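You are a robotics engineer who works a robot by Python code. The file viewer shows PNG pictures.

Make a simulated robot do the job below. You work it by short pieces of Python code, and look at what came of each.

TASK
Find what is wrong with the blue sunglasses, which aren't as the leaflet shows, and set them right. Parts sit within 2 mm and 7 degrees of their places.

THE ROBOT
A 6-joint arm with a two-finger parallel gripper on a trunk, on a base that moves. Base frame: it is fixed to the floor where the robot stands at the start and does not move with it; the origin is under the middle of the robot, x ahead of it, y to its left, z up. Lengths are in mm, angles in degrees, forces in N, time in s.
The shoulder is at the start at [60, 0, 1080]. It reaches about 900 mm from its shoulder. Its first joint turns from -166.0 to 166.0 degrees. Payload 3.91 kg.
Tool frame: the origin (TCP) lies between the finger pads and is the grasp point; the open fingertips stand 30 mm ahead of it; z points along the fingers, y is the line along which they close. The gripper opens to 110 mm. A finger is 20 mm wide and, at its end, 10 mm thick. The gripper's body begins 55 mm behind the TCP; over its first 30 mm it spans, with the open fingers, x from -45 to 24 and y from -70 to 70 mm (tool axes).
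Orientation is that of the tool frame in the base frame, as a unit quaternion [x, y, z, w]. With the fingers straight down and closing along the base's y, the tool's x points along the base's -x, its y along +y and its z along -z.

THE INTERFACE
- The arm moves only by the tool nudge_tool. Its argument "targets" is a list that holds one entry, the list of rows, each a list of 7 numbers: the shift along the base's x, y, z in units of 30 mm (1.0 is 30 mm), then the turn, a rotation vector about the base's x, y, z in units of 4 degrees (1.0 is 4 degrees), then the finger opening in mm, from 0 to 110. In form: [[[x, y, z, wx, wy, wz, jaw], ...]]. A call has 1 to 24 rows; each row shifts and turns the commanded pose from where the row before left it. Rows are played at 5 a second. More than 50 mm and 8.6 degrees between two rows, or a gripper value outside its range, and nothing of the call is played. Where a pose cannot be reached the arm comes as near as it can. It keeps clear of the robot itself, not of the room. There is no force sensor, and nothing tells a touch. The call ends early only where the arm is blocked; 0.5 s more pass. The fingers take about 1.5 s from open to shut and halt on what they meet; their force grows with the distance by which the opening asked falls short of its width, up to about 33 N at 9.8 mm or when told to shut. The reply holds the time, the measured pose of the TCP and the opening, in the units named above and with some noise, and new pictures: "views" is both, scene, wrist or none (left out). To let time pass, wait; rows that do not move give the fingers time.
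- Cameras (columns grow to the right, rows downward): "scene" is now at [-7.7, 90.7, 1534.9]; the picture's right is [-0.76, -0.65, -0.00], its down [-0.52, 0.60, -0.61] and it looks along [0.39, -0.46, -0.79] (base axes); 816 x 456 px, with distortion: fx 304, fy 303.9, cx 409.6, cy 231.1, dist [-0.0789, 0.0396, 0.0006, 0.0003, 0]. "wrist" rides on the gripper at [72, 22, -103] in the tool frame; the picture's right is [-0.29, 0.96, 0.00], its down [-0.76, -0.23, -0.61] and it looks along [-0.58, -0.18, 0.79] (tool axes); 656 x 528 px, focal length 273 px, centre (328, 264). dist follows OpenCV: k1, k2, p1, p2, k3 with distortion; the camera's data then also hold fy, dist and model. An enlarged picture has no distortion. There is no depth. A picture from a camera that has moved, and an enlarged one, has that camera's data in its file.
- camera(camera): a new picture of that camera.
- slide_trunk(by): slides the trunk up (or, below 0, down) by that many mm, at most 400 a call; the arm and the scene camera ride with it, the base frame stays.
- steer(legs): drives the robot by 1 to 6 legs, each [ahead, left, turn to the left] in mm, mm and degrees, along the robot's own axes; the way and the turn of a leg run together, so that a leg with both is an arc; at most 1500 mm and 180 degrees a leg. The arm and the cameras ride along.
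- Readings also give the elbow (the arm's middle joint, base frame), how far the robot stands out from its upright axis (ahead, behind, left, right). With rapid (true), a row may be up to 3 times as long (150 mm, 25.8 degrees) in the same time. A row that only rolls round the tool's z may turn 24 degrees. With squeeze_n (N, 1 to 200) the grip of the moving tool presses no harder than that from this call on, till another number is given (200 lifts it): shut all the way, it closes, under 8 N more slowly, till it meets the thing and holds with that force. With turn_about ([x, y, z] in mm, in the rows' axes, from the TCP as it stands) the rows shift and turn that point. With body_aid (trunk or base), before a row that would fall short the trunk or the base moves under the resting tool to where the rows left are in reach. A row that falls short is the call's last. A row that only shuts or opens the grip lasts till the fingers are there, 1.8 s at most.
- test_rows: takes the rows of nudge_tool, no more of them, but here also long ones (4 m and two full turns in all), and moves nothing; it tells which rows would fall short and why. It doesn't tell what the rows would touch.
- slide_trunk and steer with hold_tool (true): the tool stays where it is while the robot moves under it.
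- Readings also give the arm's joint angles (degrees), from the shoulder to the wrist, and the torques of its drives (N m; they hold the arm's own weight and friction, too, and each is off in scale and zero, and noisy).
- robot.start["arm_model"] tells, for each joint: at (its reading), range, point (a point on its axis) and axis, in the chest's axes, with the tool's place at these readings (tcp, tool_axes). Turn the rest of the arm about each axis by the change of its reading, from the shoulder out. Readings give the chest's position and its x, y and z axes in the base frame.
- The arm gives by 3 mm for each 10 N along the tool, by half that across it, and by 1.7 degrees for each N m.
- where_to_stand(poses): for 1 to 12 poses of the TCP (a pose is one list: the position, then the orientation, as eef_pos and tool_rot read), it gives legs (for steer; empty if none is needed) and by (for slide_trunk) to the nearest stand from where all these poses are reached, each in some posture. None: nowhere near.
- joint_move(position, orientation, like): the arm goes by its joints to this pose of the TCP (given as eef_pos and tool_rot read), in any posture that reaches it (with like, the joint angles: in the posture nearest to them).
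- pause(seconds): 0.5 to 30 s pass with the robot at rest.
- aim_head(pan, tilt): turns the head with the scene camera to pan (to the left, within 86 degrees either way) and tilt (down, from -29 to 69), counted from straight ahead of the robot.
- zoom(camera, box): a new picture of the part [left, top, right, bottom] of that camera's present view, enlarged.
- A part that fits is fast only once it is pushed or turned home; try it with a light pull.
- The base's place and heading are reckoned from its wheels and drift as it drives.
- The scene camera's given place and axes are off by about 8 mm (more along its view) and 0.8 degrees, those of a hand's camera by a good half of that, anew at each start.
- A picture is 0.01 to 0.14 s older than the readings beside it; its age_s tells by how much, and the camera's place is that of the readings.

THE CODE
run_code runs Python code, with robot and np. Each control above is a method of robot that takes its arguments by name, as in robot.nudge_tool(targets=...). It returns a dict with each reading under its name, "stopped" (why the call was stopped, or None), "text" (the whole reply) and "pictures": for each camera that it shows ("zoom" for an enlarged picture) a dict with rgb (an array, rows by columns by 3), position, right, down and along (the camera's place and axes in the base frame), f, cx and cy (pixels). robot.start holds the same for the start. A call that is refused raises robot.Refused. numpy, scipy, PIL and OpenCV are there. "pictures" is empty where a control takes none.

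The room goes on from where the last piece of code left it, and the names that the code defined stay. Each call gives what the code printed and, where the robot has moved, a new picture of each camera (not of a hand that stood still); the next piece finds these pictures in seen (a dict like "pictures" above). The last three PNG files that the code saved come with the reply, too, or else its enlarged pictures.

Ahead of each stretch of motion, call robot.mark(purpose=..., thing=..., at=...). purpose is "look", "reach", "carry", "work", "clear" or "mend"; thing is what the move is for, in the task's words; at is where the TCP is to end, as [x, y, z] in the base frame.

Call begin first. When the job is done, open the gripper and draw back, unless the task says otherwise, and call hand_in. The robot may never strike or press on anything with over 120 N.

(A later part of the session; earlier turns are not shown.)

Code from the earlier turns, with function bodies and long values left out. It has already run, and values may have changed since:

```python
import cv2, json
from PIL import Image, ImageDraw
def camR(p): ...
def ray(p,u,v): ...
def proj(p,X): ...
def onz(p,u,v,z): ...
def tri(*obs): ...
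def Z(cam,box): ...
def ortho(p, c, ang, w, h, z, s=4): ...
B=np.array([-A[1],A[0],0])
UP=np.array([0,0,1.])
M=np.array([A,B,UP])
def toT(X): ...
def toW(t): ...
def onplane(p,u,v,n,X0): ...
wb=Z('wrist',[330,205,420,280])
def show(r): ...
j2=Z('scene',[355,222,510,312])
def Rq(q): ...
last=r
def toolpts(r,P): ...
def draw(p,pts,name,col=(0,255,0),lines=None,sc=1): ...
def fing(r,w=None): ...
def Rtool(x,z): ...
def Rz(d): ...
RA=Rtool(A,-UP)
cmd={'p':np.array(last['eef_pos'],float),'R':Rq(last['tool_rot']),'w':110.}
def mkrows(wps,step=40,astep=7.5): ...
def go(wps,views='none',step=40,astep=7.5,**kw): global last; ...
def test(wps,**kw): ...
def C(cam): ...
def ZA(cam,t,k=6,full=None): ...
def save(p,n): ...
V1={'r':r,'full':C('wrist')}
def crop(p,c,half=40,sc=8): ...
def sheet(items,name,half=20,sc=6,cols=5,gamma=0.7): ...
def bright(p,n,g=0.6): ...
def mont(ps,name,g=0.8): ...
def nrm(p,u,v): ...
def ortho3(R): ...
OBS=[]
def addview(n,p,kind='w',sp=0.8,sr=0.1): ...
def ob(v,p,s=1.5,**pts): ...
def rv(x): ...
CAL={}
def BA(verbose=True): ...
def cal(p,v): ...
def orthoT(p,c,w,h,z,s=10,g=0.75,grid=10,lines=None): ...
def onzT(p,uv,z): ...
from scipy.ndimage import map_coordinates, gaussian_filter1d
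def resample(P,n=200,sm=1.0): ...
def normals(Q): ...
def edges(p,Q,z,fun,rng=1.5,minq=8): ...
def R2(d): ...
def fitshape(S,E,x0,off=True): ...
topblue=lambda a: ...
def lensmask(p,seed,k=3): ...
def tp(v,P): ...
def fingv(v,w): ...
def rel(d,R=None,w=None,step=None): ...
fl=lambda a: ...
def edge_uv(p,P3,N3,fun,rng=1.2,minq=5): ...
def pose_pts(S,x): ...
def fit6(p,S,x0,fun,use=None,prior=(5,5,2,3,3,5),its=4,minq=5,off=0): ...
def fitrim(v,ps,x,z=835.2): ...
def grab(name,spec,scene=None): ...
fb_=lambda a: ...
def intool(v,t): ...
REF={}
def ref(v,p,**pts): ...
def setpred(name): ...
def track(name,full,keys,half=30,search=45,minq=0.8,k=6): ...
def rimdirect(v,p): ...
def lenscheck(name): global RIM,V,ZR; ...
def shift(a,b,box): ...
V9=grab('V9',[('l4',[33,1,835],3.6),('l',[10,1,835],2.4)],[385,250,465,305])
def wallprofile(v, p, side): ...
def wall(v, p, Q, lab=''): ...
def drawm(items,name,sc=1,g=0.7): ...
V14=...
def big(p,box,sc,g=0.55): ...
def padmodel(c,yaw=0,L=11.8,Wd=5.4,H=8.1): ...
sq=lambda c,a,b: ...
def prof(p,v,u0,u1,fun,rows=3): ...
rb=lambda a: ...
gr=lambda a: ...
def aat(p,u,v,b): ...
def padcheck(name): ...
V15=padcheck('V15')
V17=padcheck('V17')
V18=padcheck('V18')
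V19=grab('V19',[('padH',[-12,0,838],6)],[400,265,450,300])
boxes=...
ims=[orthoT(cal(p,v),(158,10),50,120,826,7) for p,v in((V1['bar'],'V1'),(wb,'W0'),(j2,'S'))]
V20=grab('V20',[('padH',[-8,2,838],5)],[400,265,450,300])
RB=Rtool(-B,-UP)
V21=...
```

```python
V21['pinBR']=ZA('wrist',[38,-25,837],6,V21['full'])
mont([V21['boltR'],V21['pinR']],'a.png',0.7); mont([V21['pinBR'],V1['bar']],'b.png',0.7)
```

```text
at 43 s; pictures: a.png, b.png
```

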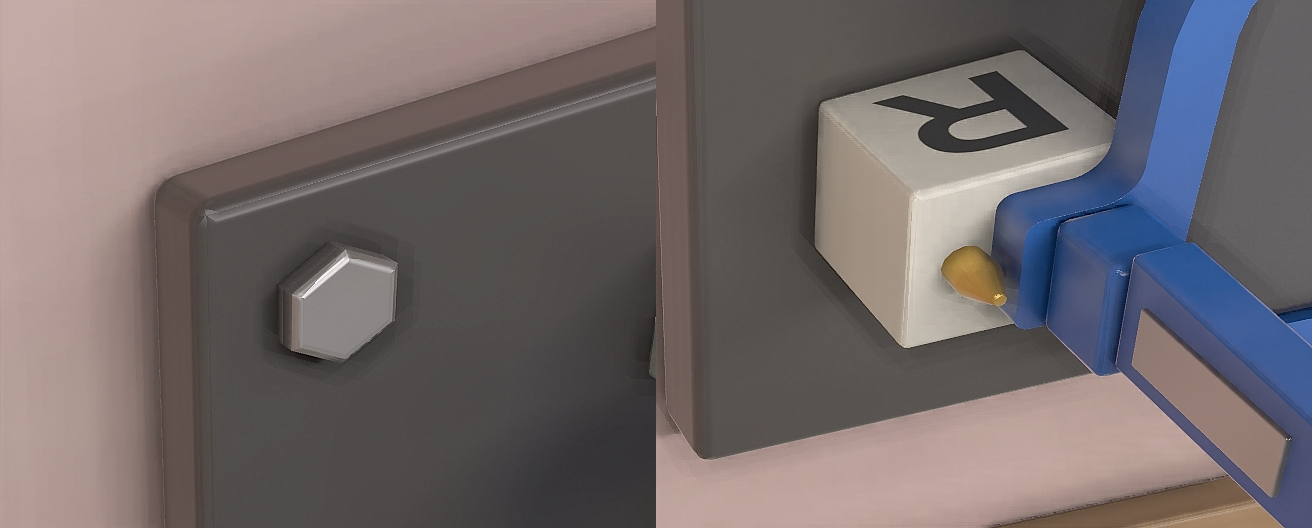

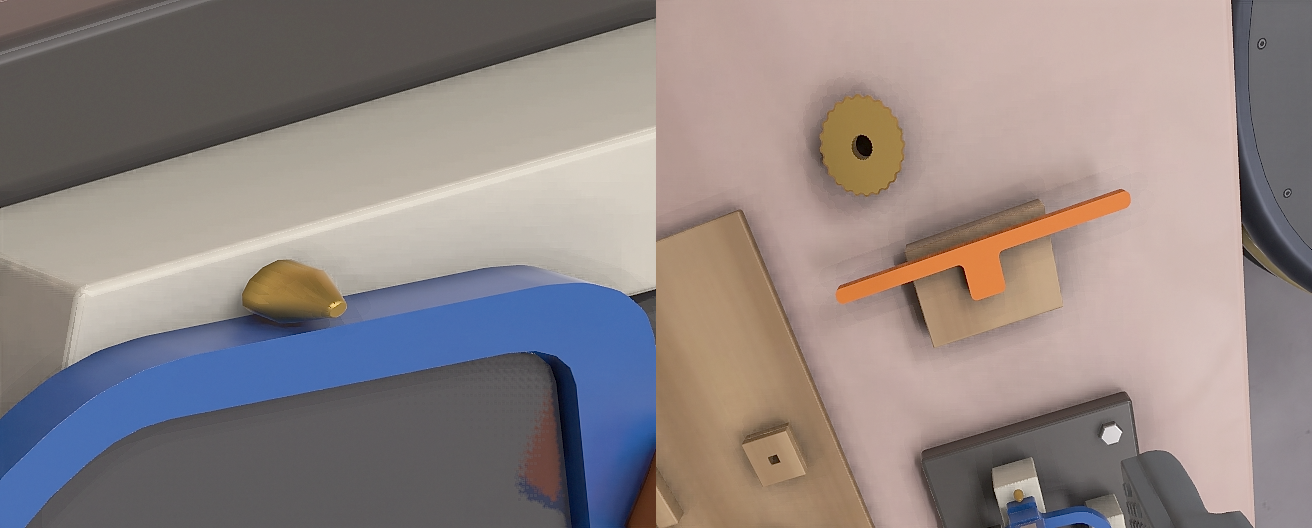

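```python
OBS[:]=[o for o in OBS if not(o[0] in('V17','V18') and o[1] in('padRtop','bridge2'))]
ob('V21',V21['boltR'],boltR=(347,308)); ob('V21',V21['pinR'],pinR=(343,299)); ob('V21',V21['pinBR'],pinBR=(337,309))
ob('V21',V21['stub'],s=2,bNL=(481,7),bFL=(559,399),bFR=(272,466)); ob('V1',V1['barc'],s=2,bNL=(510,366),bFL=(212,460),bFR=(146,254))
ob('V21',V21['barN'],s=2,barEnd=(327,205)); ob('V1',V1['bar'],barEnd=(475,199))
ob('W0',wb,s=2,bNL=(443,239),bFL=(354,384))
BA()
zb=toT(CAL['X']['barEnd'])[2]
ims=[orthoT(cal(p,v),(156,0),40,110,zb,9,grid=5) for p,v in((V1['bar'],'V1'),(V1['barc'],'V1'),(V21['bar'],'V21'))]
Image.fromarray(np.hstack(ims)).save('a.png')
```

```text
dt [ 4.58 -1.7   1.31] [0.43 0.4  0.52] dr [ 0.18 -0.04 -0.41] [0.14 0.13 0.1 ] hx,dy [9.71 0.79] cost 103.65062079559247
V1 [-0.03 -0.43 -0.17] [-0.05  0.   -0.03] [130.91  19.67 990.6 ]
V2 [-0.5   0.36 -0.28] [-0.01  0.04 -0.06] [ 55.21 109.5  916.13]
W0 [1.58 0.78 1.48] [-0.11  0.03 -0.3 ] [ 310.48 -155.58 1135.53]
S [ -0.3    7.98 -11.61] [0.39 0.11 0.79] 
V3 [ 0.32  0.52 -0.04] [ 0.02 -0.   -0.01] [ 41.37 128.95 855.09]
V4 [-0.35  1.16  0.1 ] [-0.   -0.01 -0.09] [ 41.92 128.53 847.44]
V5 [-0.68 -0.13 -0.8 ] [ 0.02 -0.02 -0.03] [ 25.     2.06 868.5 ]
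V6 [ 0.64 -0.07  1.32] [-0.03  0.03 -0.01] [ 22.5    4.32 866.94]
V7 [-0.86  0.16  0.09] [ 0.1   0.03 -0.09] [ 22.52   3.82 866.63]
V8 [-0.22 -0.69  0.49] [-0.02 -0.09  0.21] [ 23.73   2.34 866.74]
V9 [ 0.16 -0.92 -0.88] [0.02 0.   0.02] [ 24.14   2.47 872.04]
V10 [0.43 0.92 0.28] [-0.03  0.03 -0.12] [ 31.78   2.51 865.51]
V11 [-0.12  0.58  1.15] [-0.01  0.03  0.  ] [-30.26 102.68 891.32]
V12 [-0.56 -0.9  -0.37] [-0.01  0.01  0.02] [-119.52  102.85  862.71]
V13 [ 0.77 -0.78 -0.31] [-0.   -0.01  0.  ] [-120.16  104.91  848.08]
V14 [0.11 0.49 0.02] [0.02 0.01 0.08] [-14.83  -2.   876.78]
V15 [0.25 0.6  0.45] [0.02 0.   0.04] [-15.36  -2.55 873.11]
V16 [ 0.32 -0.28  0.46] [-0.05 -0.01  0.  ] [-15.62  -2.98 871.  ]
V17 [ 0.07  0.16 -1.38] [0.01 0.02 0.03] [-15.66  -2.29 868.37]
V18 [-0.45 -0.13 -0.25] [ 0.02 -0.03  0.01] [-15.7   -2.31 866.67]
V19 [ 1.08 -0.54 -0.81] [-0.   -0.03 -0.02] [-15.81  -2.54 869.16]
V20 [-0. -0.  0.] [ 0. -0.  0.] [-15.92  -2.67 878.34]
V21 [-0.48 -0.41  0.92] [0.   0.03 0.05] [164.14 -18.28 860.04]
big [(('F', 109.9, 1, -1), [-0.5, -3.9]), (('F', 70, -1, -1), [0.4, 2.4]), (('V1', 'pl2'), [-2.1, -0.3]), (('V1', 'brass'), [-1.0, 2.1]), (('W0', 'brass'), [1.1, 2.5]), (('V7', 'boltR'), [0.1, 2.4]), (('V8', 'boltR'), [-0.6, -2.4]), (('V8', 'pinR'), [0.5, 2.7]), (('V5', 'padRtop'), [4.0, -0.6]), (('V14', 'padRtop'), [2.2, -1.0]), (('V16', 'padRtop'), [-5.9, 0.9]), (('V21', 'bFR'), [2.3, 0.3]), (('V1', 'bFR'), [0.2, -3.8])]
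pinTR [ 37.76  30.48 836.93]; pinBR [ 37.67 -25.47 837.04]; pinR [ 73.93   9.92 837.13]; padHole [-15.31  -1.75 835.4 ]; brass [ -4.5  -11.29 833.95]; pl1 [ 68.06  11.71 847.59]; pl2 [ 68.23   5.82 847.87]; pl3 [ 67.9    5.78 865.36]; pl4 [ 68.06  11.58 865.52]; pinBL [-46.65 -25.15 836.62]; pinTL [-46.26  31.06 837.09]; boltL [-88.95 -31.39 813.51]; wire [ 65.38   9.69 938.96]; hh [111.21 103.93 814.96]; h1 [121.03 113.79 813.79]; h2 [121.11  94.11 814.75]; h3 [101.4   94.22 814.63]; h4 [101.54 113.77 814.93]; boltR [ 79.66 -32.24 814.58]; bridge [ -4.44  15.42 835.43]; bridge2 [ -4.25  15.14 835.28]; padHole2 [-15.45  -2.29 834.83]; k1 [-109.96  115.33  813.24]; k4 [-129.42  115.09  814.03]; k2 [-110.46   95.21  811.68]; k3 [-130.53   95.6   811.99]; padRtop [  6.04  -2.66 842.66]; padLtop [-119.67  105.13  821.96]; bNL [133.88 -23.01 814.68]; bFL [134.06  26.48 814.88]; bFR [167.11  26.35 815.11]; barEnd [161.49 -50.5  822.29];
at 43 s; pictures: a.png
```

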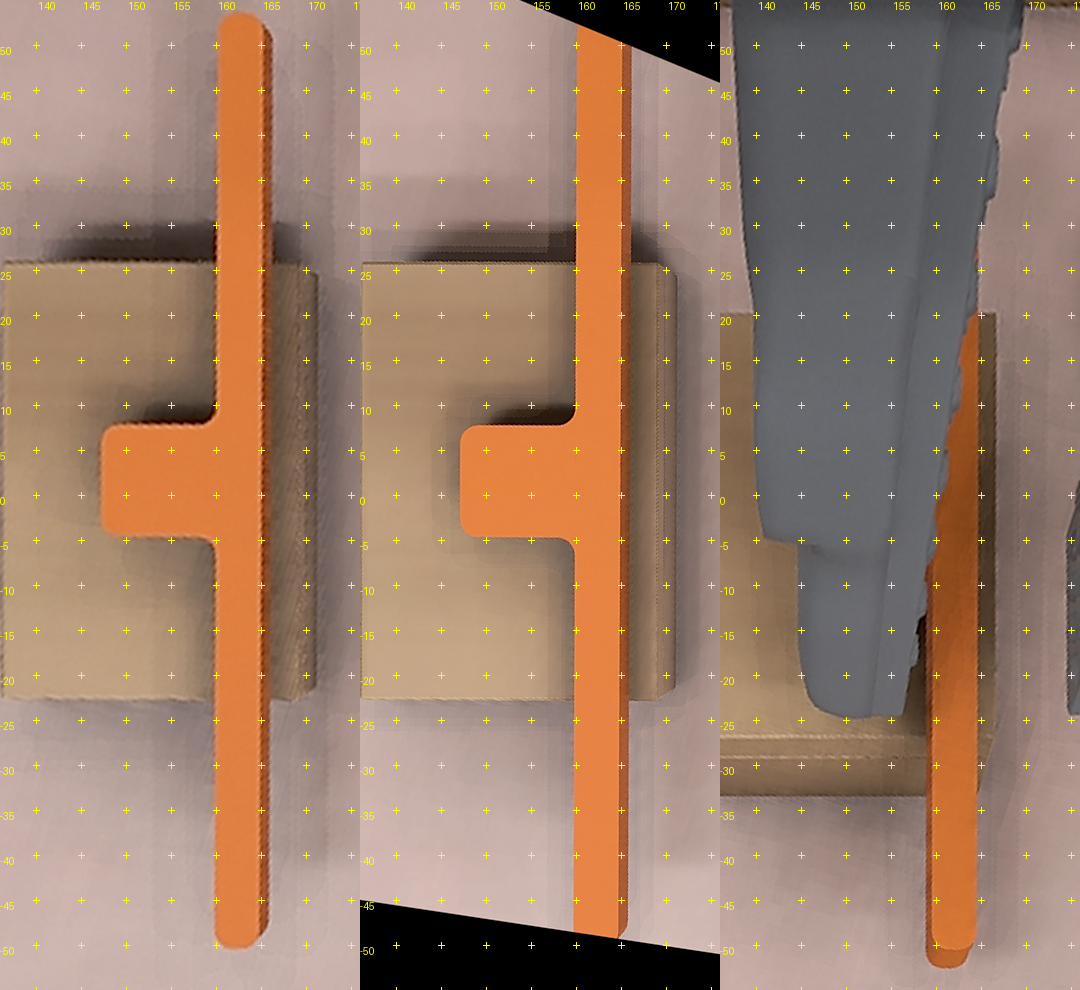

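```python
c=cmd['p'].copy()
r=go([(c+np.array([-2.7,0,-5])@M,Rz(-0.25)@RB,12),(c+np.array([-2.9,0,-11.7])@M,None,12,4)])
r=go([(None,None,0)],squeeze_n=28)
V22=grab('V22',[('bar',[160,-20,821],4),('barN',[162,-40,821],6),('stub',[150,-5,818],6)],[455,265,510,310])
ref('V21',V21['boltR'],boltR=(347,308)); ref('V21',V21['pinR'],pinR=(343,299)); ref('V21',V21['pinBR'],pinBR=(337,309)); ref('V21',V21['stub'],bNL=(481,7),bFL=(559,399))
track('V22',V22['full'],['boltR','pinR','pinBR','bFL'])
mont([V22['barN'],V22['stub']],'a.png',0.7); bright(V22['s'],'b.png')
```

```text
t 43.7 stopped None T [161.25 -18.44 848.4 ] err [ 1.95 -0.44 -0.9 ] rot err [-0.18 -0.18  0.14] w 11.6
t 44.5 stopped None T [161.23 -18.58 848.7 ] err [ 1.93 -0.58 -0.6 ] rot err [-0.14 -0.29  0.14] w 3.9
tracked {'boltR': 0.99, 'pinR': 0.89, 'pinBR': 0.93, 'bFL': 0.97}
V22 TCP [161.38 -18.74 849.61] cmd [159.3 -18.  849.3] rot [-0.09 -0.15  0.33]
at 45 s; pictures: scene, wrist, a.png, b.png
```

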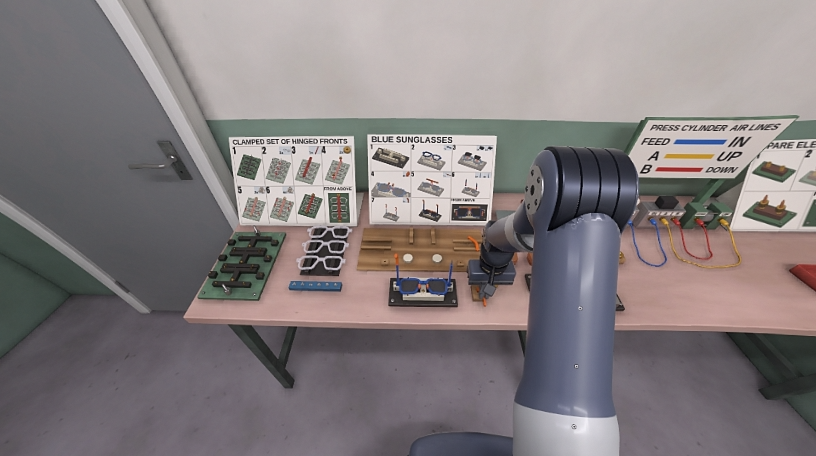

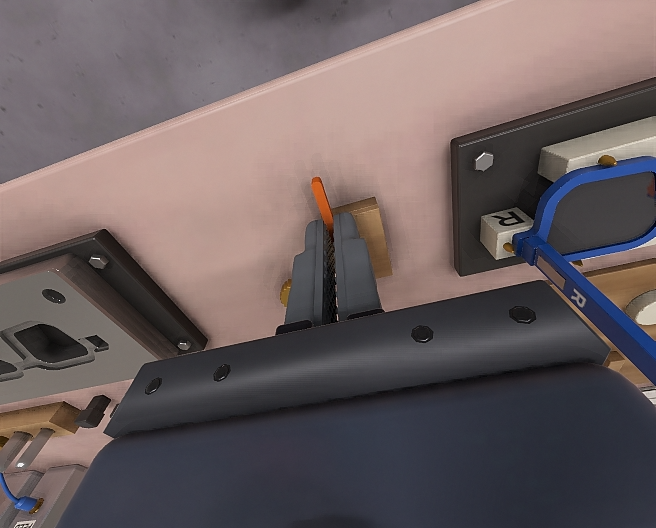

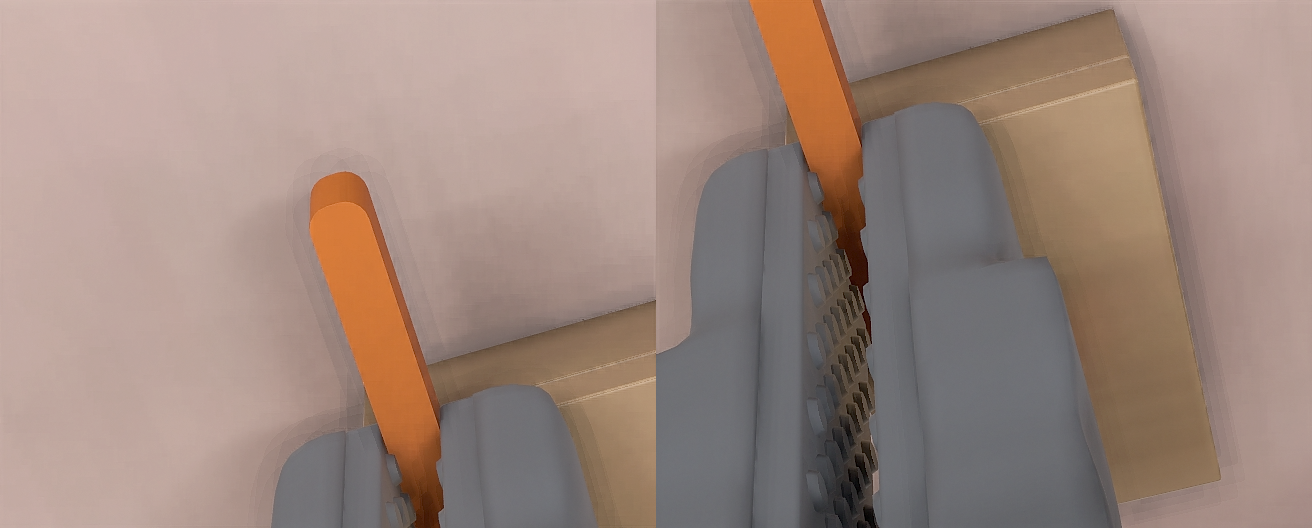

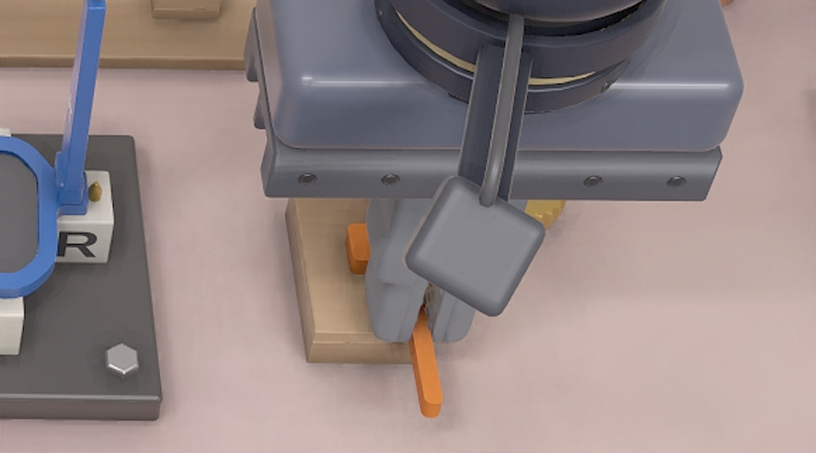

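```python
robot.mark(purpose='carry',thing='brow bar',at=toW([16,25.6,869.5]).tolist())
c0=toT(cmd['p'])
r=go([(toW(c0+[0,0,9]),None,None,4.5),(toW(c0+[0,-4,28]),Rz(5)@RB,None,20),(toW([146,-36,893]),Rz(-45)@RA,None),(toW([110,-42,898]),RA,None)])
V23=grab('V23',[('blk',[151,2,815],5),('boltR',[80,-32,814],6),('pinR',[74,10,837],6),('barN',[135,-42,868],6),('hh',[111,104,815],6),('tip',[160,180,822],4)],[430,265,510,315])
mont([V23['blk'],V23['barN']],'a.png',0.7); mont([V23['hh'],V23['tip']],'b.png',0.7); bright(V23['s'],'c.png')
```

```text
t 48.1 stopped None T [109.4  -44.46 895.8 ] err [-0.6  -2.46 -2.2 ] rot err [-0.21  0.1  -0.03] w 3.8
at 48 s; pictures: scene, wrist, a.png, b.png, c.png
```

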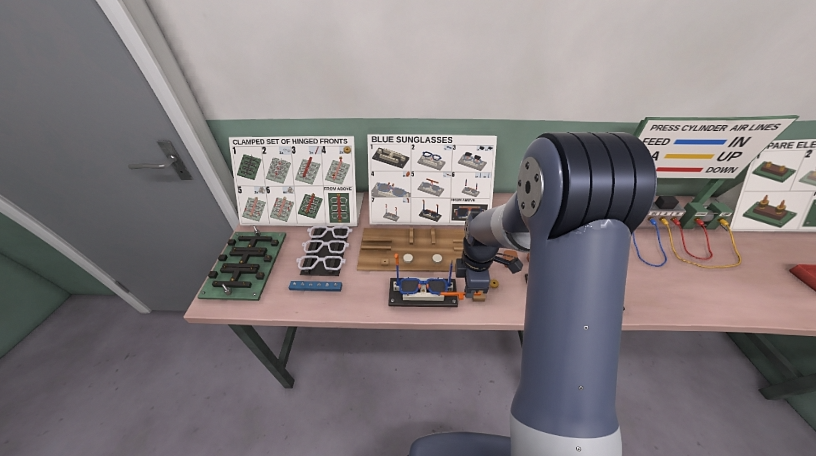

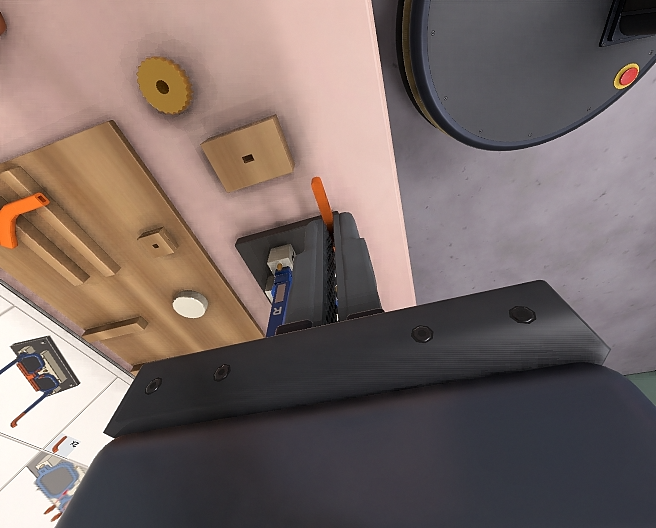

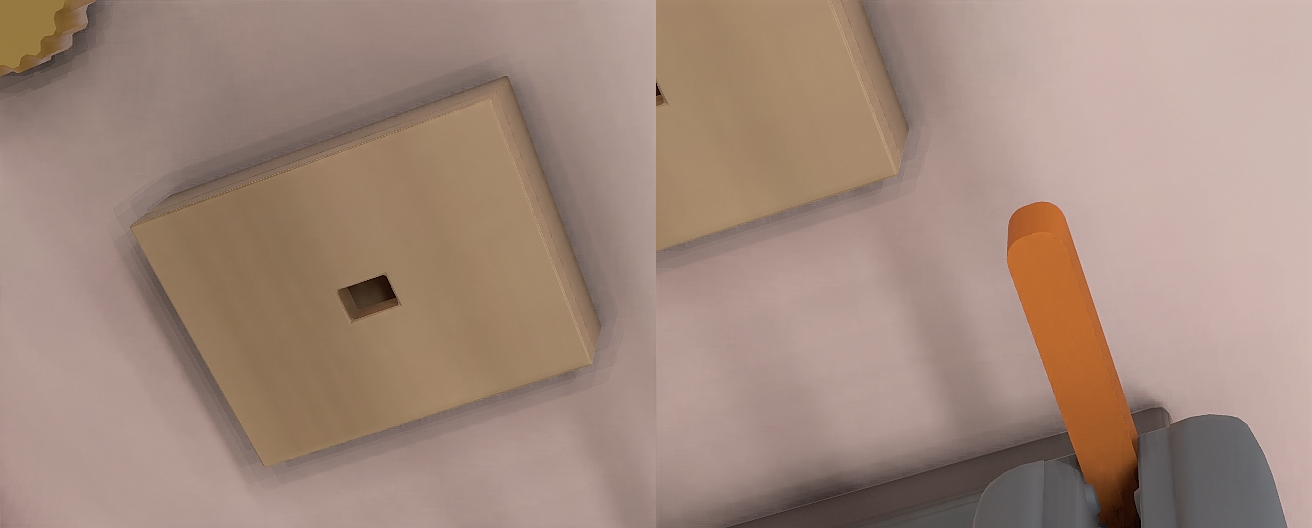

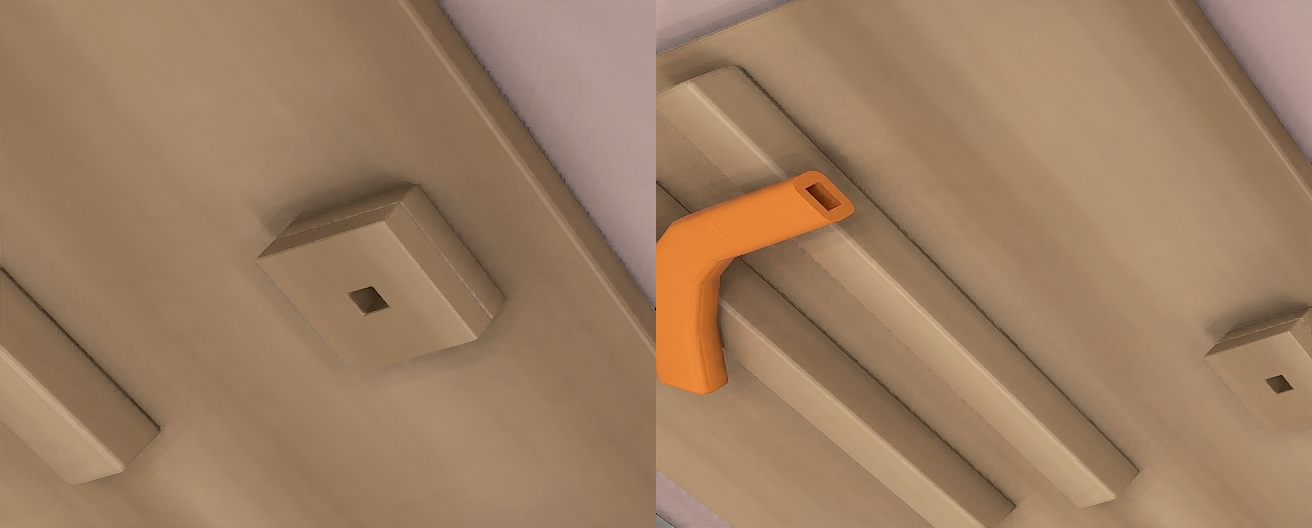

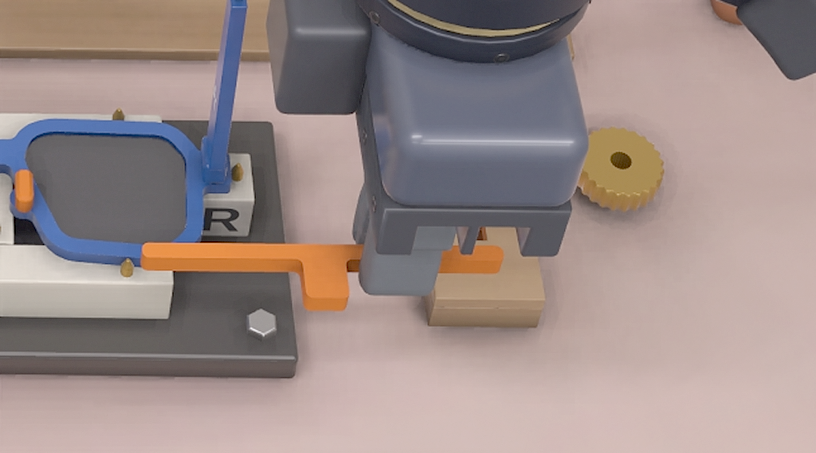

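```python
ob('V23',V23['blk'],s=2,bFR=(131,227),bNL=(591,364),bFL=(265,465),bNR=(490,97)); ob('V23',V23['hh'],hh=(368,300),h1=(258,258),h2=(384,221),h3=(477,339))
ob('V21',V21['stub'],s=3,bNR=(147,103))
OBS[:]=[o for o in OBS if not(o[0]=='V1' and o[1]=='bFR') and not(o[1]=='padRtop' and o[0] in('V15','V16'))]
BA(False); X=CAL['X']
for k in('bNL','bFL','bFR','bNR','barEnd','bridge2','padHole2','padRtop','hh'): print(k,toT(X[k]))
print({v:toT(CAL['P'][v][2]) for v in('V21','V22','V23')},CAL['dt'],CAL['dr'])
zk=np.mean([X[k][2] for k in('bNL','bFL','bFR','bNR')]); hb=toT(onz(cal(V23['blk'],'V23'),369,297.5,zk)); print('block hole',hb)
print('hole corners',onzT(cal(V23['blk'],'V23'),[(338,290),(386,273),(401,304),(352,322)],zk))
og=lambda a:a[...,0]-a[...,2]
def edgeline(p,v,z,bs,a0,fun,sign,rng=1.2):
    out=[]
    for b in bs:
        ts=np.arange(a0-rng,a0+rng,0.04); uv=proj(cal(p,v),toW(np.c_[ts,np.full(len(ts),b),np.full(len(ts),z)]))
        f=map_coordinates(fun(p['rgb'].astype(float)),[uv[:,1],uv[:,0]],order=1); out.append(ts[np.argmax(sign*gaussian_filter1d(f,2,order=1,mode='nearest'))])
    return np.array(out)
zt=zk+7
print('V1 left edge',edgeline(V1['barc'],'V1',zt,[-40,-15,15,40],159.6,og,1),'stub end',edgeline(V1['barc'],'V1',zt,[0,3],147,og,1))
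print('V21 right edge',edgeline(V21['barN'],'V21',zt,[-45,-40,-35],163.6,og,-1),'V22',edgeline(V22['barN'],'V22',zt,[-45,-40,-35],163.6,og,-1))
for v,V,uv in(('V21',V21,(327,205)),('V22',V22,(334,202))): print(v,toT(onz(cal(V['barN'],v),*uv,zt)))
print('end in tool at V22',intool('V22',toT(onz(cal(V22['barN'],'V22'),334,202,zt))))
print(nrm(V22['barN'],334,202),nrm(V23['barN'],1031-656,232))
# leaflet top view, rectified by the jig's pins
src=np.float32([(294,169),(507,171),(498,310),(286,307)]); dst=np.float32([(-46.3,31.05),(37.75,30.5),(37.7,-25.47),(-46.6,-25.15)])
Hm=cv2.getPerspectiveTransform(src,dst); print(cv2.perspectiveTransform(np.float32([[(340,173),(340,185.5),(460,174.5),(460,187),(398,218),(383,205),(414,205),(369,250),(423,250),(394,274)]]),Hm)[0])
```

```text
bNL [133.89 -23.13 814.46]
bFL [134.33  26.19 815.29]
bFR [167.79  25.95 815.05]
bNR [167.75 -23.54 815.19]
barEnd [161.6  -50.71 821.84]
bridge2 [ -4.31  15.09 835.31]
padHole2 [-15.49  -2.33 834.89]
padRtop [  6.43  -2.16 843.44]
hh [111.18 103.86 814.82]
{'V21': array([164.26, -18.68, 860.14]), 'V22': array([161.46, -18.95, 849.7 ]), 'V23': array([111.22, -43.44, 896.49])} [ 4.73 -1.77  1.36] [ 0.23 -0.08 -0.46]
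block hole [150.86   1.29 815.  ]
hole corners [[152.93   4.71 815.  ]
 [153.    -2.26 815.  ]
 [148.85  -2.34 815.  ]
 [148.67   4.91 815.  ]]
V1 left edge [159.6  159.68 159.8  159.92] stub end [146.92 146.92]
V21 right edge [164.6  164.6  164.64] V22 [164.24 164.24 164.24]
V21 [161.58 -50.76 822.  ]
V22 [161.42 -50.16 822.  ]
end in tool at V22 [31.16  0.15 27.76]
[-0.05 -0.3 ] [-0.05 -0.3 ]
[[-27.91  29.49]
 [-27.63  24.45]
 [ 19.46  29.04]
 [ 19.76  24.03]
 [ -3.92  11.43]
 [-10.15  16.65]
 [  2.1   16.71]
 [-14.68  -1.6 ]
 [  6.7   -1.44]
 [ -4.21 -11.26]]
at 48 s; pictures: none, as the robot has not moved
```

```python
r=go([(toW([40,-42,898]),None,None),(toW([18,-25,896]),Rz(-0.3)@RA,None,30),(toW([15.6,18,890]),None,None,25),(toW([15.6,26.8,884]),None,None,11),(toW([15.6,27,877.5]),None,None,4)])
V24=grab('V24',[('barN',[38,26,845],5),('jig',[15,5,835],2.4),('pinBR',[38,-25,837],6),('boltR',[80,-32,814],6),('pinR',[74,10,837],6),('hh',[111,104,815],6),('padH',[0,0,838],6)],[400,262,450,297])
mont([V24['barN'],V24['jig']],'a.png',0.7); bright(V24['s'],'b.png')
track('V24',V24['full'],['boltR','pinR','pinBR','hh','brass','boltL','pinBL'])
```

```text
t 50.1 stopped None T [ 15.31  25.97 876.4 ] err [-0.29 -1.03 -1.1 ] rot err [-0.1  -0.21 -0.24] w 3.8
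tracked {'boltR': 0.89, 'pinR': 0.85, 'pinBR': 0.81, 'hh': 0.96, 'boltL': 0.81}
V24 TCP [ 15.41  26.74 876.94] cmd [ 15.6  27.  877.5] rot [-0.16 -0.23 -0.11]
at 50 s; pictures: scene, wrist, a.png, b.png
```

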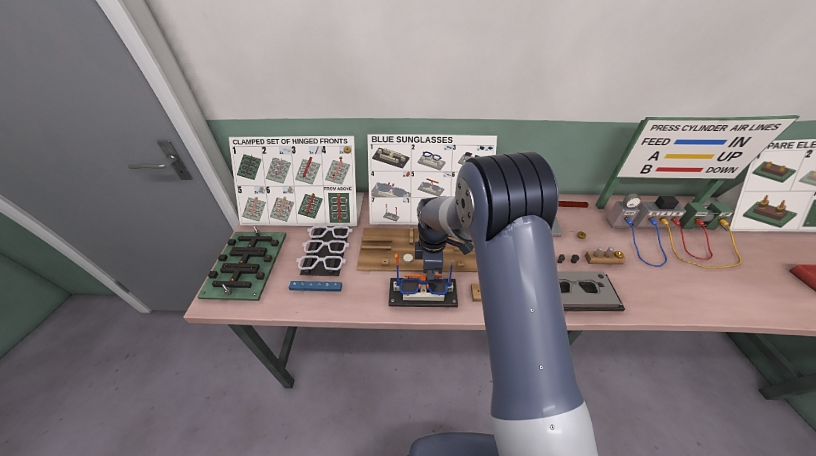

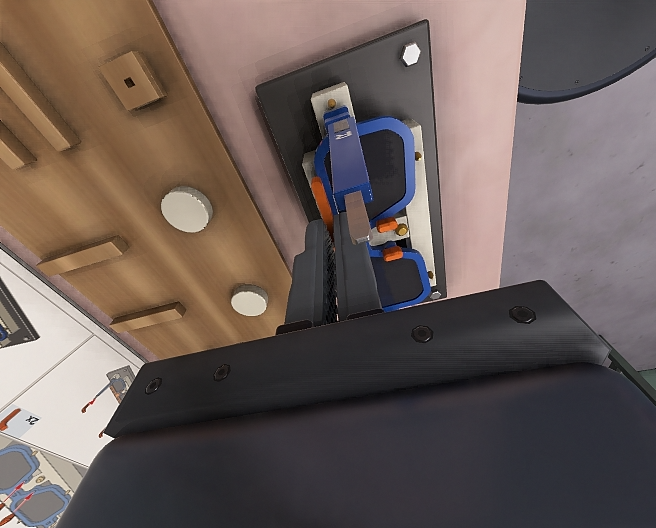

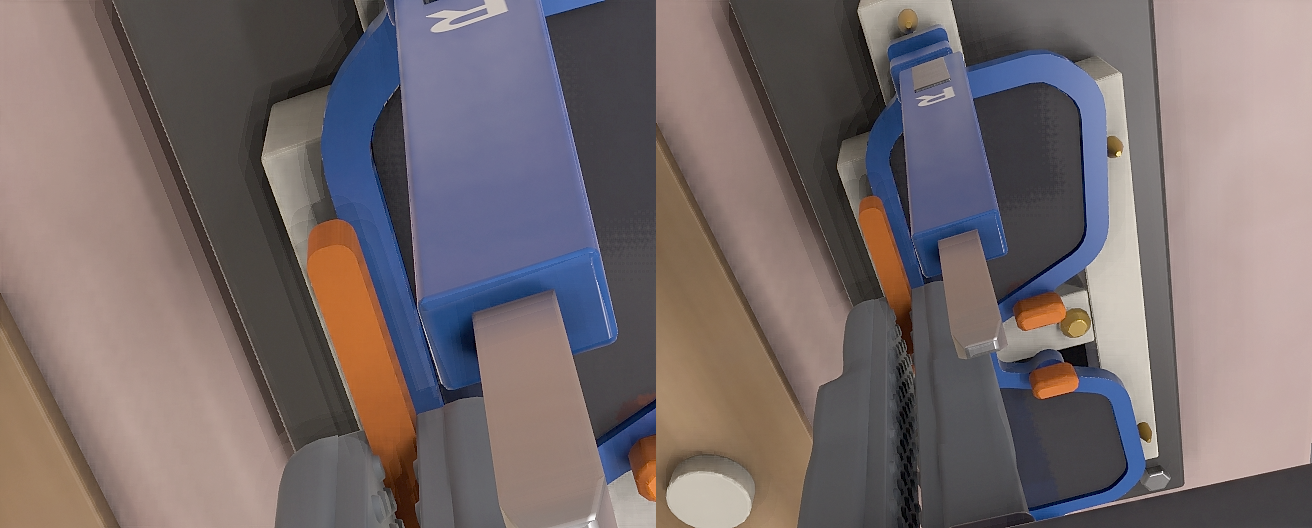

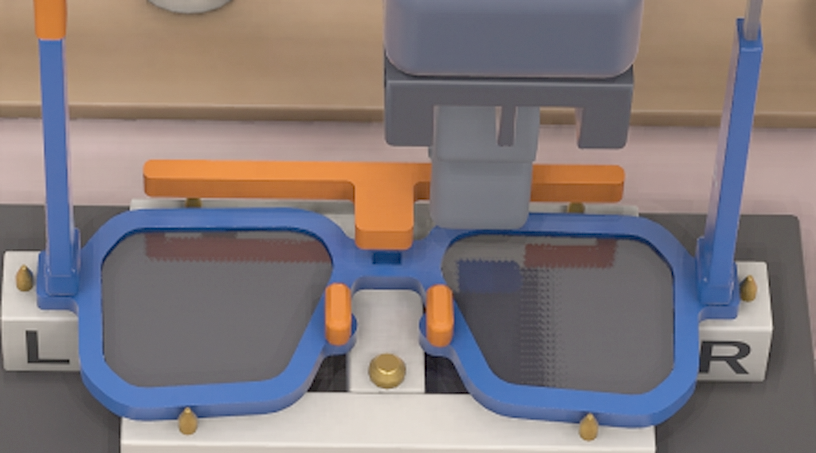

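```python
V24['R']=ZA('wrist',[33,2,835],3.5,V24['full'])
ZR=toT(CAL['X']['bridge2'])[2]
x0=np.array([33.8,3.2,0.1,0.4])
rB=[fitrim(v,[p],x0,ZR) for v,p in(('V9',V9['l4']),('V14',V14['jig']),('V24',V24['R']))]
for v,p,uv in(('V9',V9['z'],(307,438.5)),('V14',V14['padH'],(191.5,262))): print(v,'bridge',toT(onz(cal(p,v),*uv,ZR)))
PEG=np.array([-20.5,11.2,34.8])
print('peg',toT(tp('V24',PEG)[0]),'bar end',toT(tp('V24',[31.2,0,27.8])[0]),'seen',toT(onz(cal(V24['barN'],'V24'),331,243,876.94-27.8)))
def stubcheck(s,v1,v2):
    l,r_=prof(s,v1,345,368,rb,2),prof(s,v1,402,424,rb,2); a1=aat(s,(l+r_)/2,v1,11.5)
    l2,r2=prof(s,v2,318,334,rb,3),prof(s,v2,344,358,rb,3); l3,r3=prof(s,v2,420,434,rb,3),prof(s,v2,446,460,rb,3)
    a2=aat(s,(l2+r2+l3+r3)/4,v2,-6); print('stub',l,r_,a1,'pads mid',l2,r2,l3,r3,a2)
stubcheck(V24['s'],238,318)
s=V24['s']; bl=lambda a:a[...,2]; l,r_=prof(s,258,364,380,bl,1),prof(s,258,394,408,bl,1); print('hole',l,r_,aat(s,(l+r_)/2,258,15.1))
```

```text
V9 [33.87  3.13  0.25  0.53] 0.9609375 128
V14 [33.87  3.26 -0.19  0.55] 0.9826589595375722 173
V24 [33.66  2.37  0.22  0.53] 0.8897058823529411 136
V9 bridge [ -4.3   14.97 835.2 ]
V14 bridge [ -4.37  15.1  835.2 ]
peg [ -5.04  15.59 842.09] bar end [ 46.72  26.44 849.27] seen [ 46.7   25.98 849.14]
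stub 354.6156151444461 411.92780066573334 [ -4.98  11.5  846.8 ] pads mid 324.9147458659592 350.7264306269004 426.12675891966876 453.08837820701854 [ -4.01  -6.   842.33]
hole 371.33837917146644 400.9655341225729 [ -3.94  15.1  834.56]
at 50 s; pictures: 313_zoom.png
```

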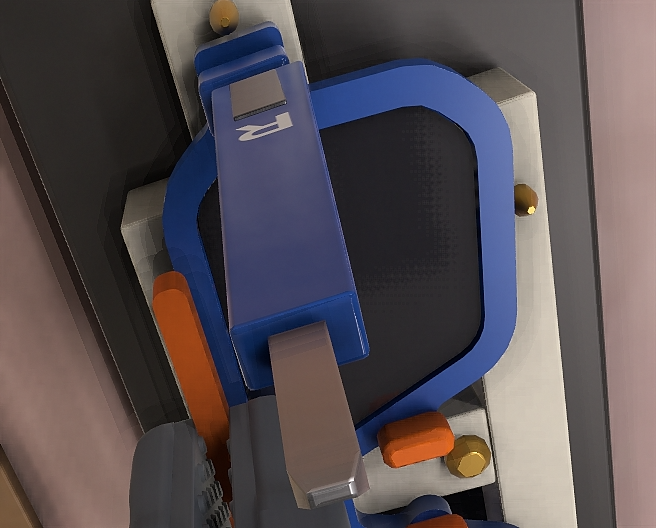

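```python
V24['pinBL']=ZA('wrist',[-60,-27,830],6,V24['full'])
def marks(v,p,keys):
    im=Image.fromarray((255*(p['rgb']/255.)**0.7).astype(np.uint8)); d=ImageDraw.Draw(im)
    for k in keys:
        u,w=proj(cal(p,v),CAL['X'][k])[0]; d.line([u-9,w,u-4,w],fill=(0,255,0)); d.line([u+4,w,u+9,w],fill=(0,255,0)); d.line([u,w-9,u,w-4],fill=(0,255,0)); d.line([u,w+4,u,w+9],fill=(0,255,0)); print(k,round(u,1),round(w,1),end='; ')
    return np.array(im)
Image.fromarray(np.hstack([marks('V24',V24['pinBR'],['pinBR']),marks('V24',V24['pinR'],['pinR'])])).save('a.png')
Image.fromarray(np.hstack([marks('V24',V24['padH'],['brass','padRtop']),marks('V24',V24['pinBL'],['pinBL','boltL'])])).save('b.png')
Image.fromarray(np.hstack([marks('V24',V24['boltR'],['boltR']),marks('V24',V24['hh'],['hh'])])).save('c.png')
boxes=dict(pinBL=(170,362,210,400),pinBR=(570,368,610,405),Lrim=(80,320,130,370),Rrim=(650,335,700,385))
print({k:np.round(shift(V14['s'],V20['s'],bx),1).tolist() for k,bx in boxes.items()})
```

```text
pinBR 364.2 316.9; pinR 367.0 331.1; brass 467.7 285.4; padRtop 376.4 266.9; pinBL 345.6 250.0; boltL 366.9 351.2; boltR 357.5 328.0; hh 379.1 330.3; {'pinBL': [0.2, 0.5], 'pinBR': [0.1, 0.1], 'Lrim': [1.0, 1.0], 'Rrim': [1.4, -0.2]}
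at 50 s; pictures: a.png, b.png, c.png
```

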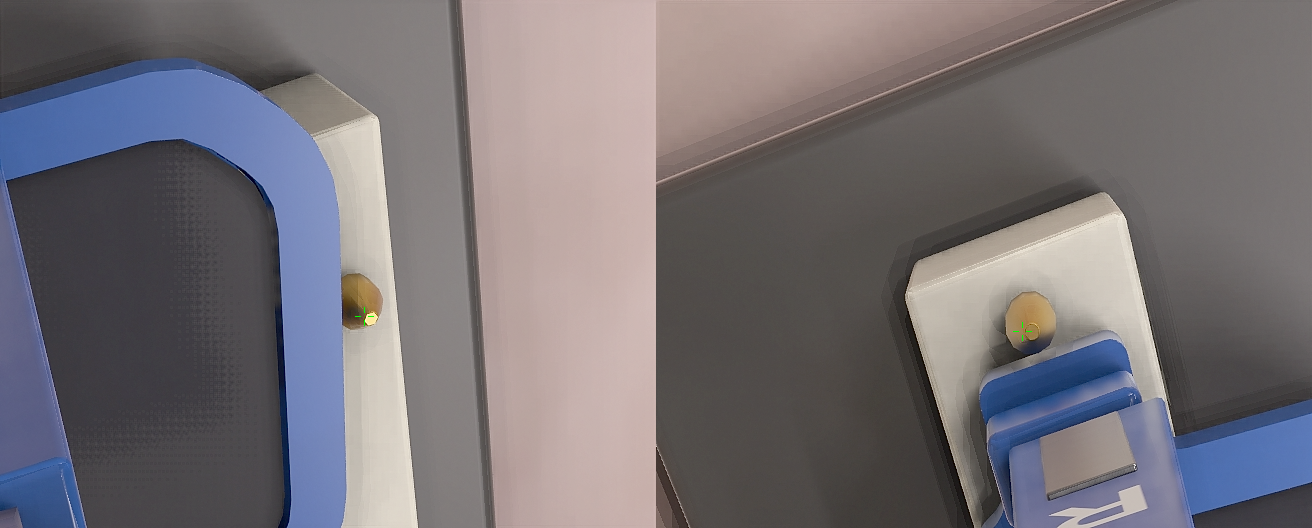

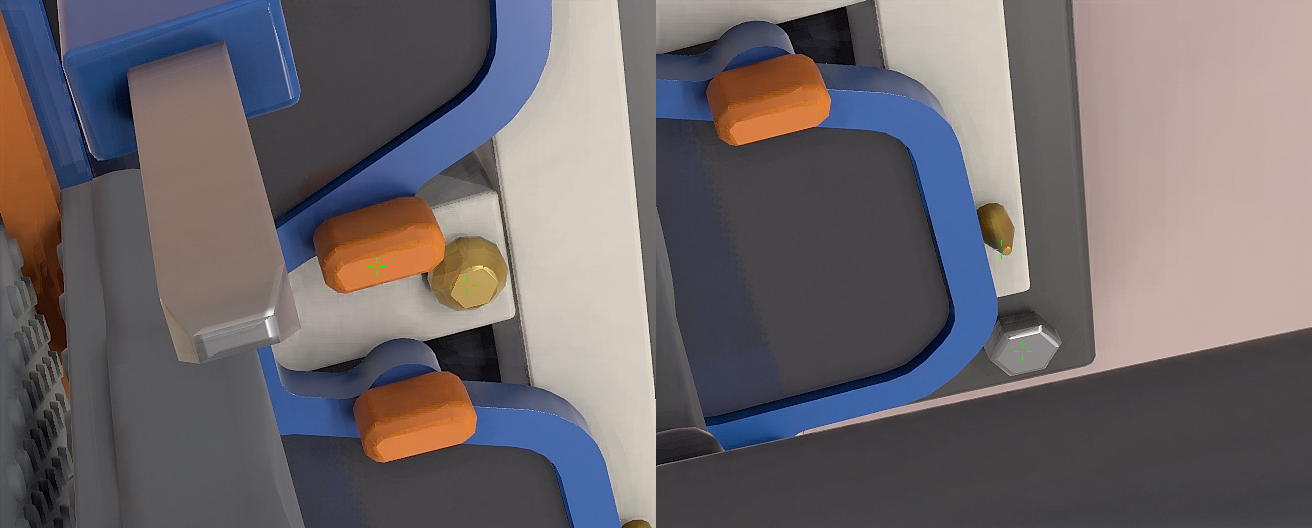

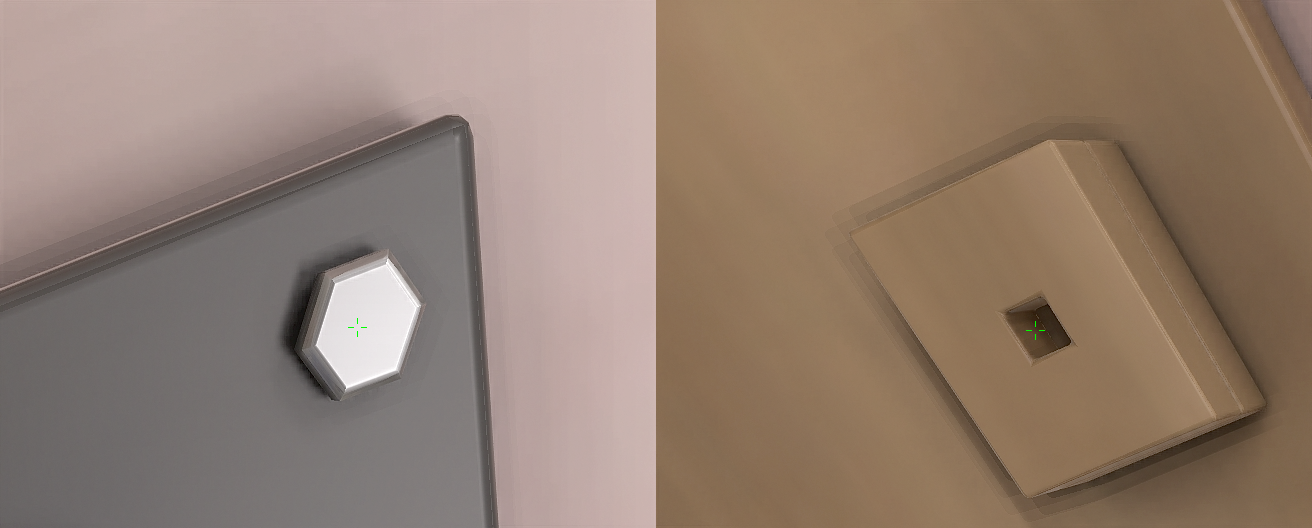

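```python
OBS[:]=[o for o in OBS if o[0]!='V24']
REF.clear()
for p,pts in((V24['pinBR'],dict(pinBR=(371,318.5))),(V24['pinR'],dict(pinR=(376,332))),(V24['padH'],dict(brass=(475,287))),(V24['pinBL'],dict(pinBL=(350,250),boltL=(372,350))),(V24['boltR'],dict(boltR=(368,326))),(V24['hh'],dict(hh=(382,328)))):
    ob('V24',p,**pts); ref('V24',p,**pts)
BA(False); ZR=toT(CAL['X']['bridge2'])[2]; print(toT(CAL['P']['V24'][2]),toT(CAL['X']['bridge2']))
rB=[fitrim(v,[p],x0,ZR) for v,p in(('V9',V9['l4']),('V14',V14['jig']),('V24',V24['R']))]
print('peg',toT(tp('V24',PEG)[0]))
def barmodel(v,dy=0):
    t=np.radians(np.linspace(-90,90,9)); top=[[28.7+2.5*np.cos(a),2.5*np.sin(a)+dy,27.8] for a in t]
    return [tp(v,[[5,-2.5+dy,27.8]]+top+[[5,2.5+dy,27.8]]),tp(v,[[x,y,34.8] for x,y,z in top]+[[5,2.5+dy,34.8]])]
V24['b6']=ZA('wrist',[38,26,847],6,V24['full'])
drawm([(cal(V24['b6'],'V24'),barmodel('V24'))],'a.png',2)
```

```text
[ 15.68  27.32 876.7 ] [ -4.33  15.05 835.34]
V9 [33.91  3.03  0.38  0.53] 0.9612403100775194 129
V14 [33.86  3.25 -0.17  0.52] 0.9829545454545454 176
V24 [34.   3.   0.3  0.5] 0.8802816901408451 142
peg [ -4.85  16.16 841.91]
at 50 s; pictures: a.png
```

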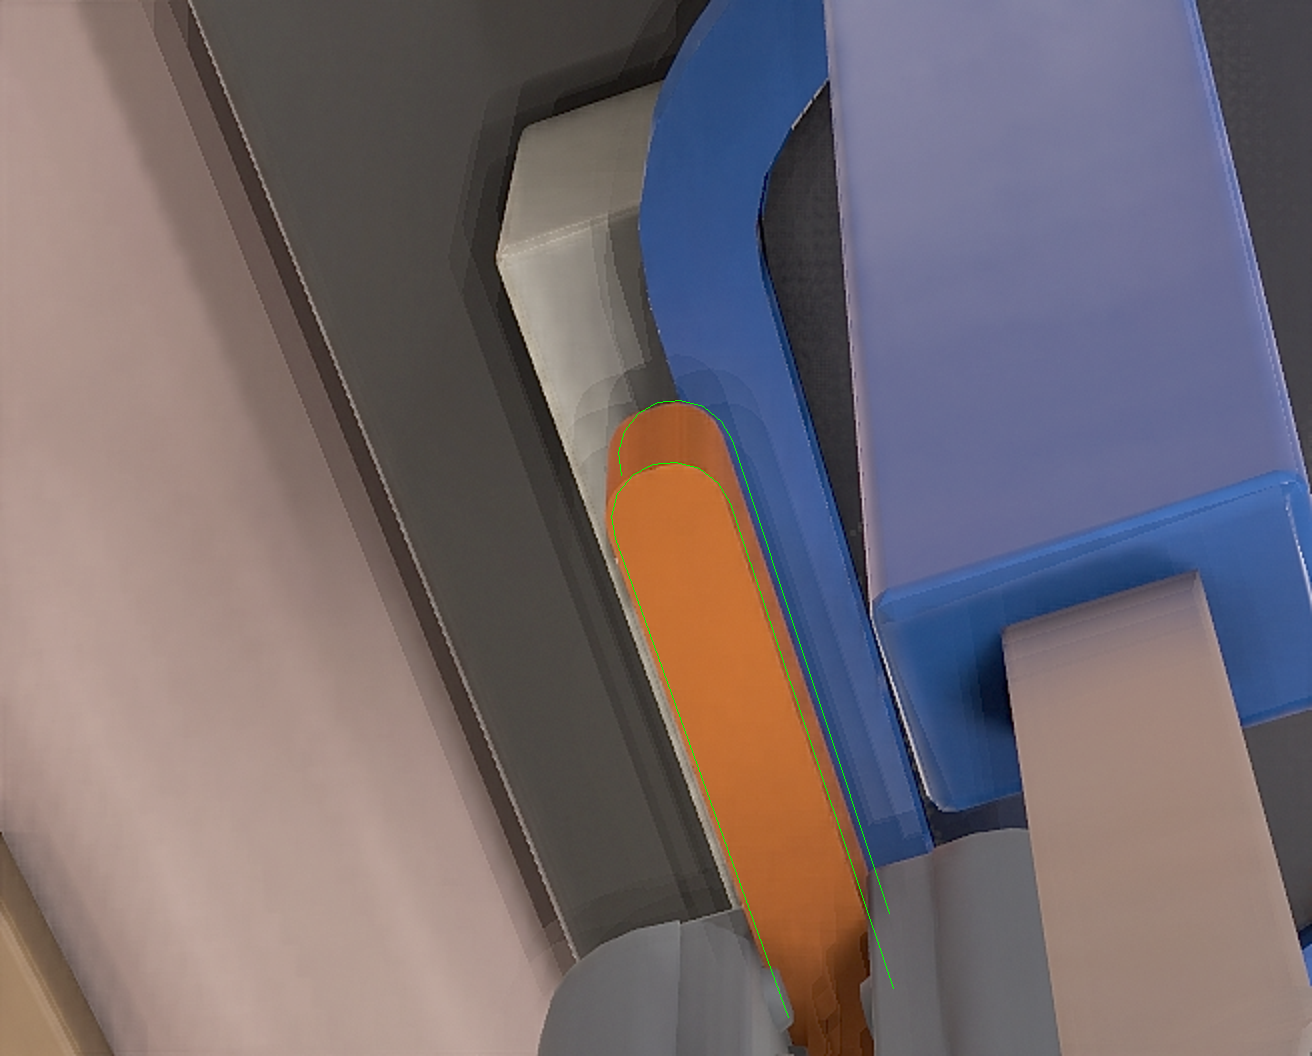

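```python
PEG=np.array([-20.6,11.0,34.8])
def barcheck(name):
    V=grab(name,[('b6',[38,26,845],6),('R',[33,2,835],3.5)],[400,262,450,297])
    track(name,V['full'],['boltR','pinR','pinBR','hh','brass','boltL','pinBL'],minq=0.88)
    ZR=toT(CAL['X']['bridge2'])[2]; x=fitrim(name,[V['R']],x0,ZR); hole=np.array([x[0]-38.2,x[1]+11.9,ZR]); peg=toT(tp(name,PEG)[0])
    print('peg',peg,'hole',hole,'to go',hole-peg,last['joint torques'])
    drawm([(cal(V['b6'],name),barmodel(name,-0.2))],'a.png',1); bright(V['s'],'b.png'); return V
r=go([rel([1.0,-1.4,-2.4],step=1.6)])
V25=barcheck('V25'); stubcheck(V25['s'],249,318)
```

```text
t 50.8 stopped None T [ 16.5   23.58 874.  ] err [-0.1  -2.02 -1.1 ] rot err [-0.1  -0.21 -0.24] w 3.8
tracked {'boltR': 0.92, 'pinR': 0.97, 'pinBR': 0.96, 'hh': 0.98, 'brass': 0.96, 'pinBL': 0.98}
V25 TCP [ 17.02  24.83 873.94] cmd [ 16.6  25.6 875.1] rot [-0.14 -0.1  -0.11]
V25 [33.93  3.09 -0.02  0.53] 0.8376068376068376 117
peg [ -3.6   13.89 839.13] hole [ -4.27  14.99 835.4 ] to go [-0.67  1.1  -3.72] [0.11, -15.09, -0.88, -4.63, -0.06, -0.13, -0.09]
stub 361.5492003173396 419.0382622150513 [ -3.29  11.5  842.9 ] pads mid 324.9610720310058 350.7806869991659 426.2097053043076 453.12597459333506 [ -3.94  -6.   842.39]
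at 51 s; pictures: scene, wrist, a.png, b.png
```

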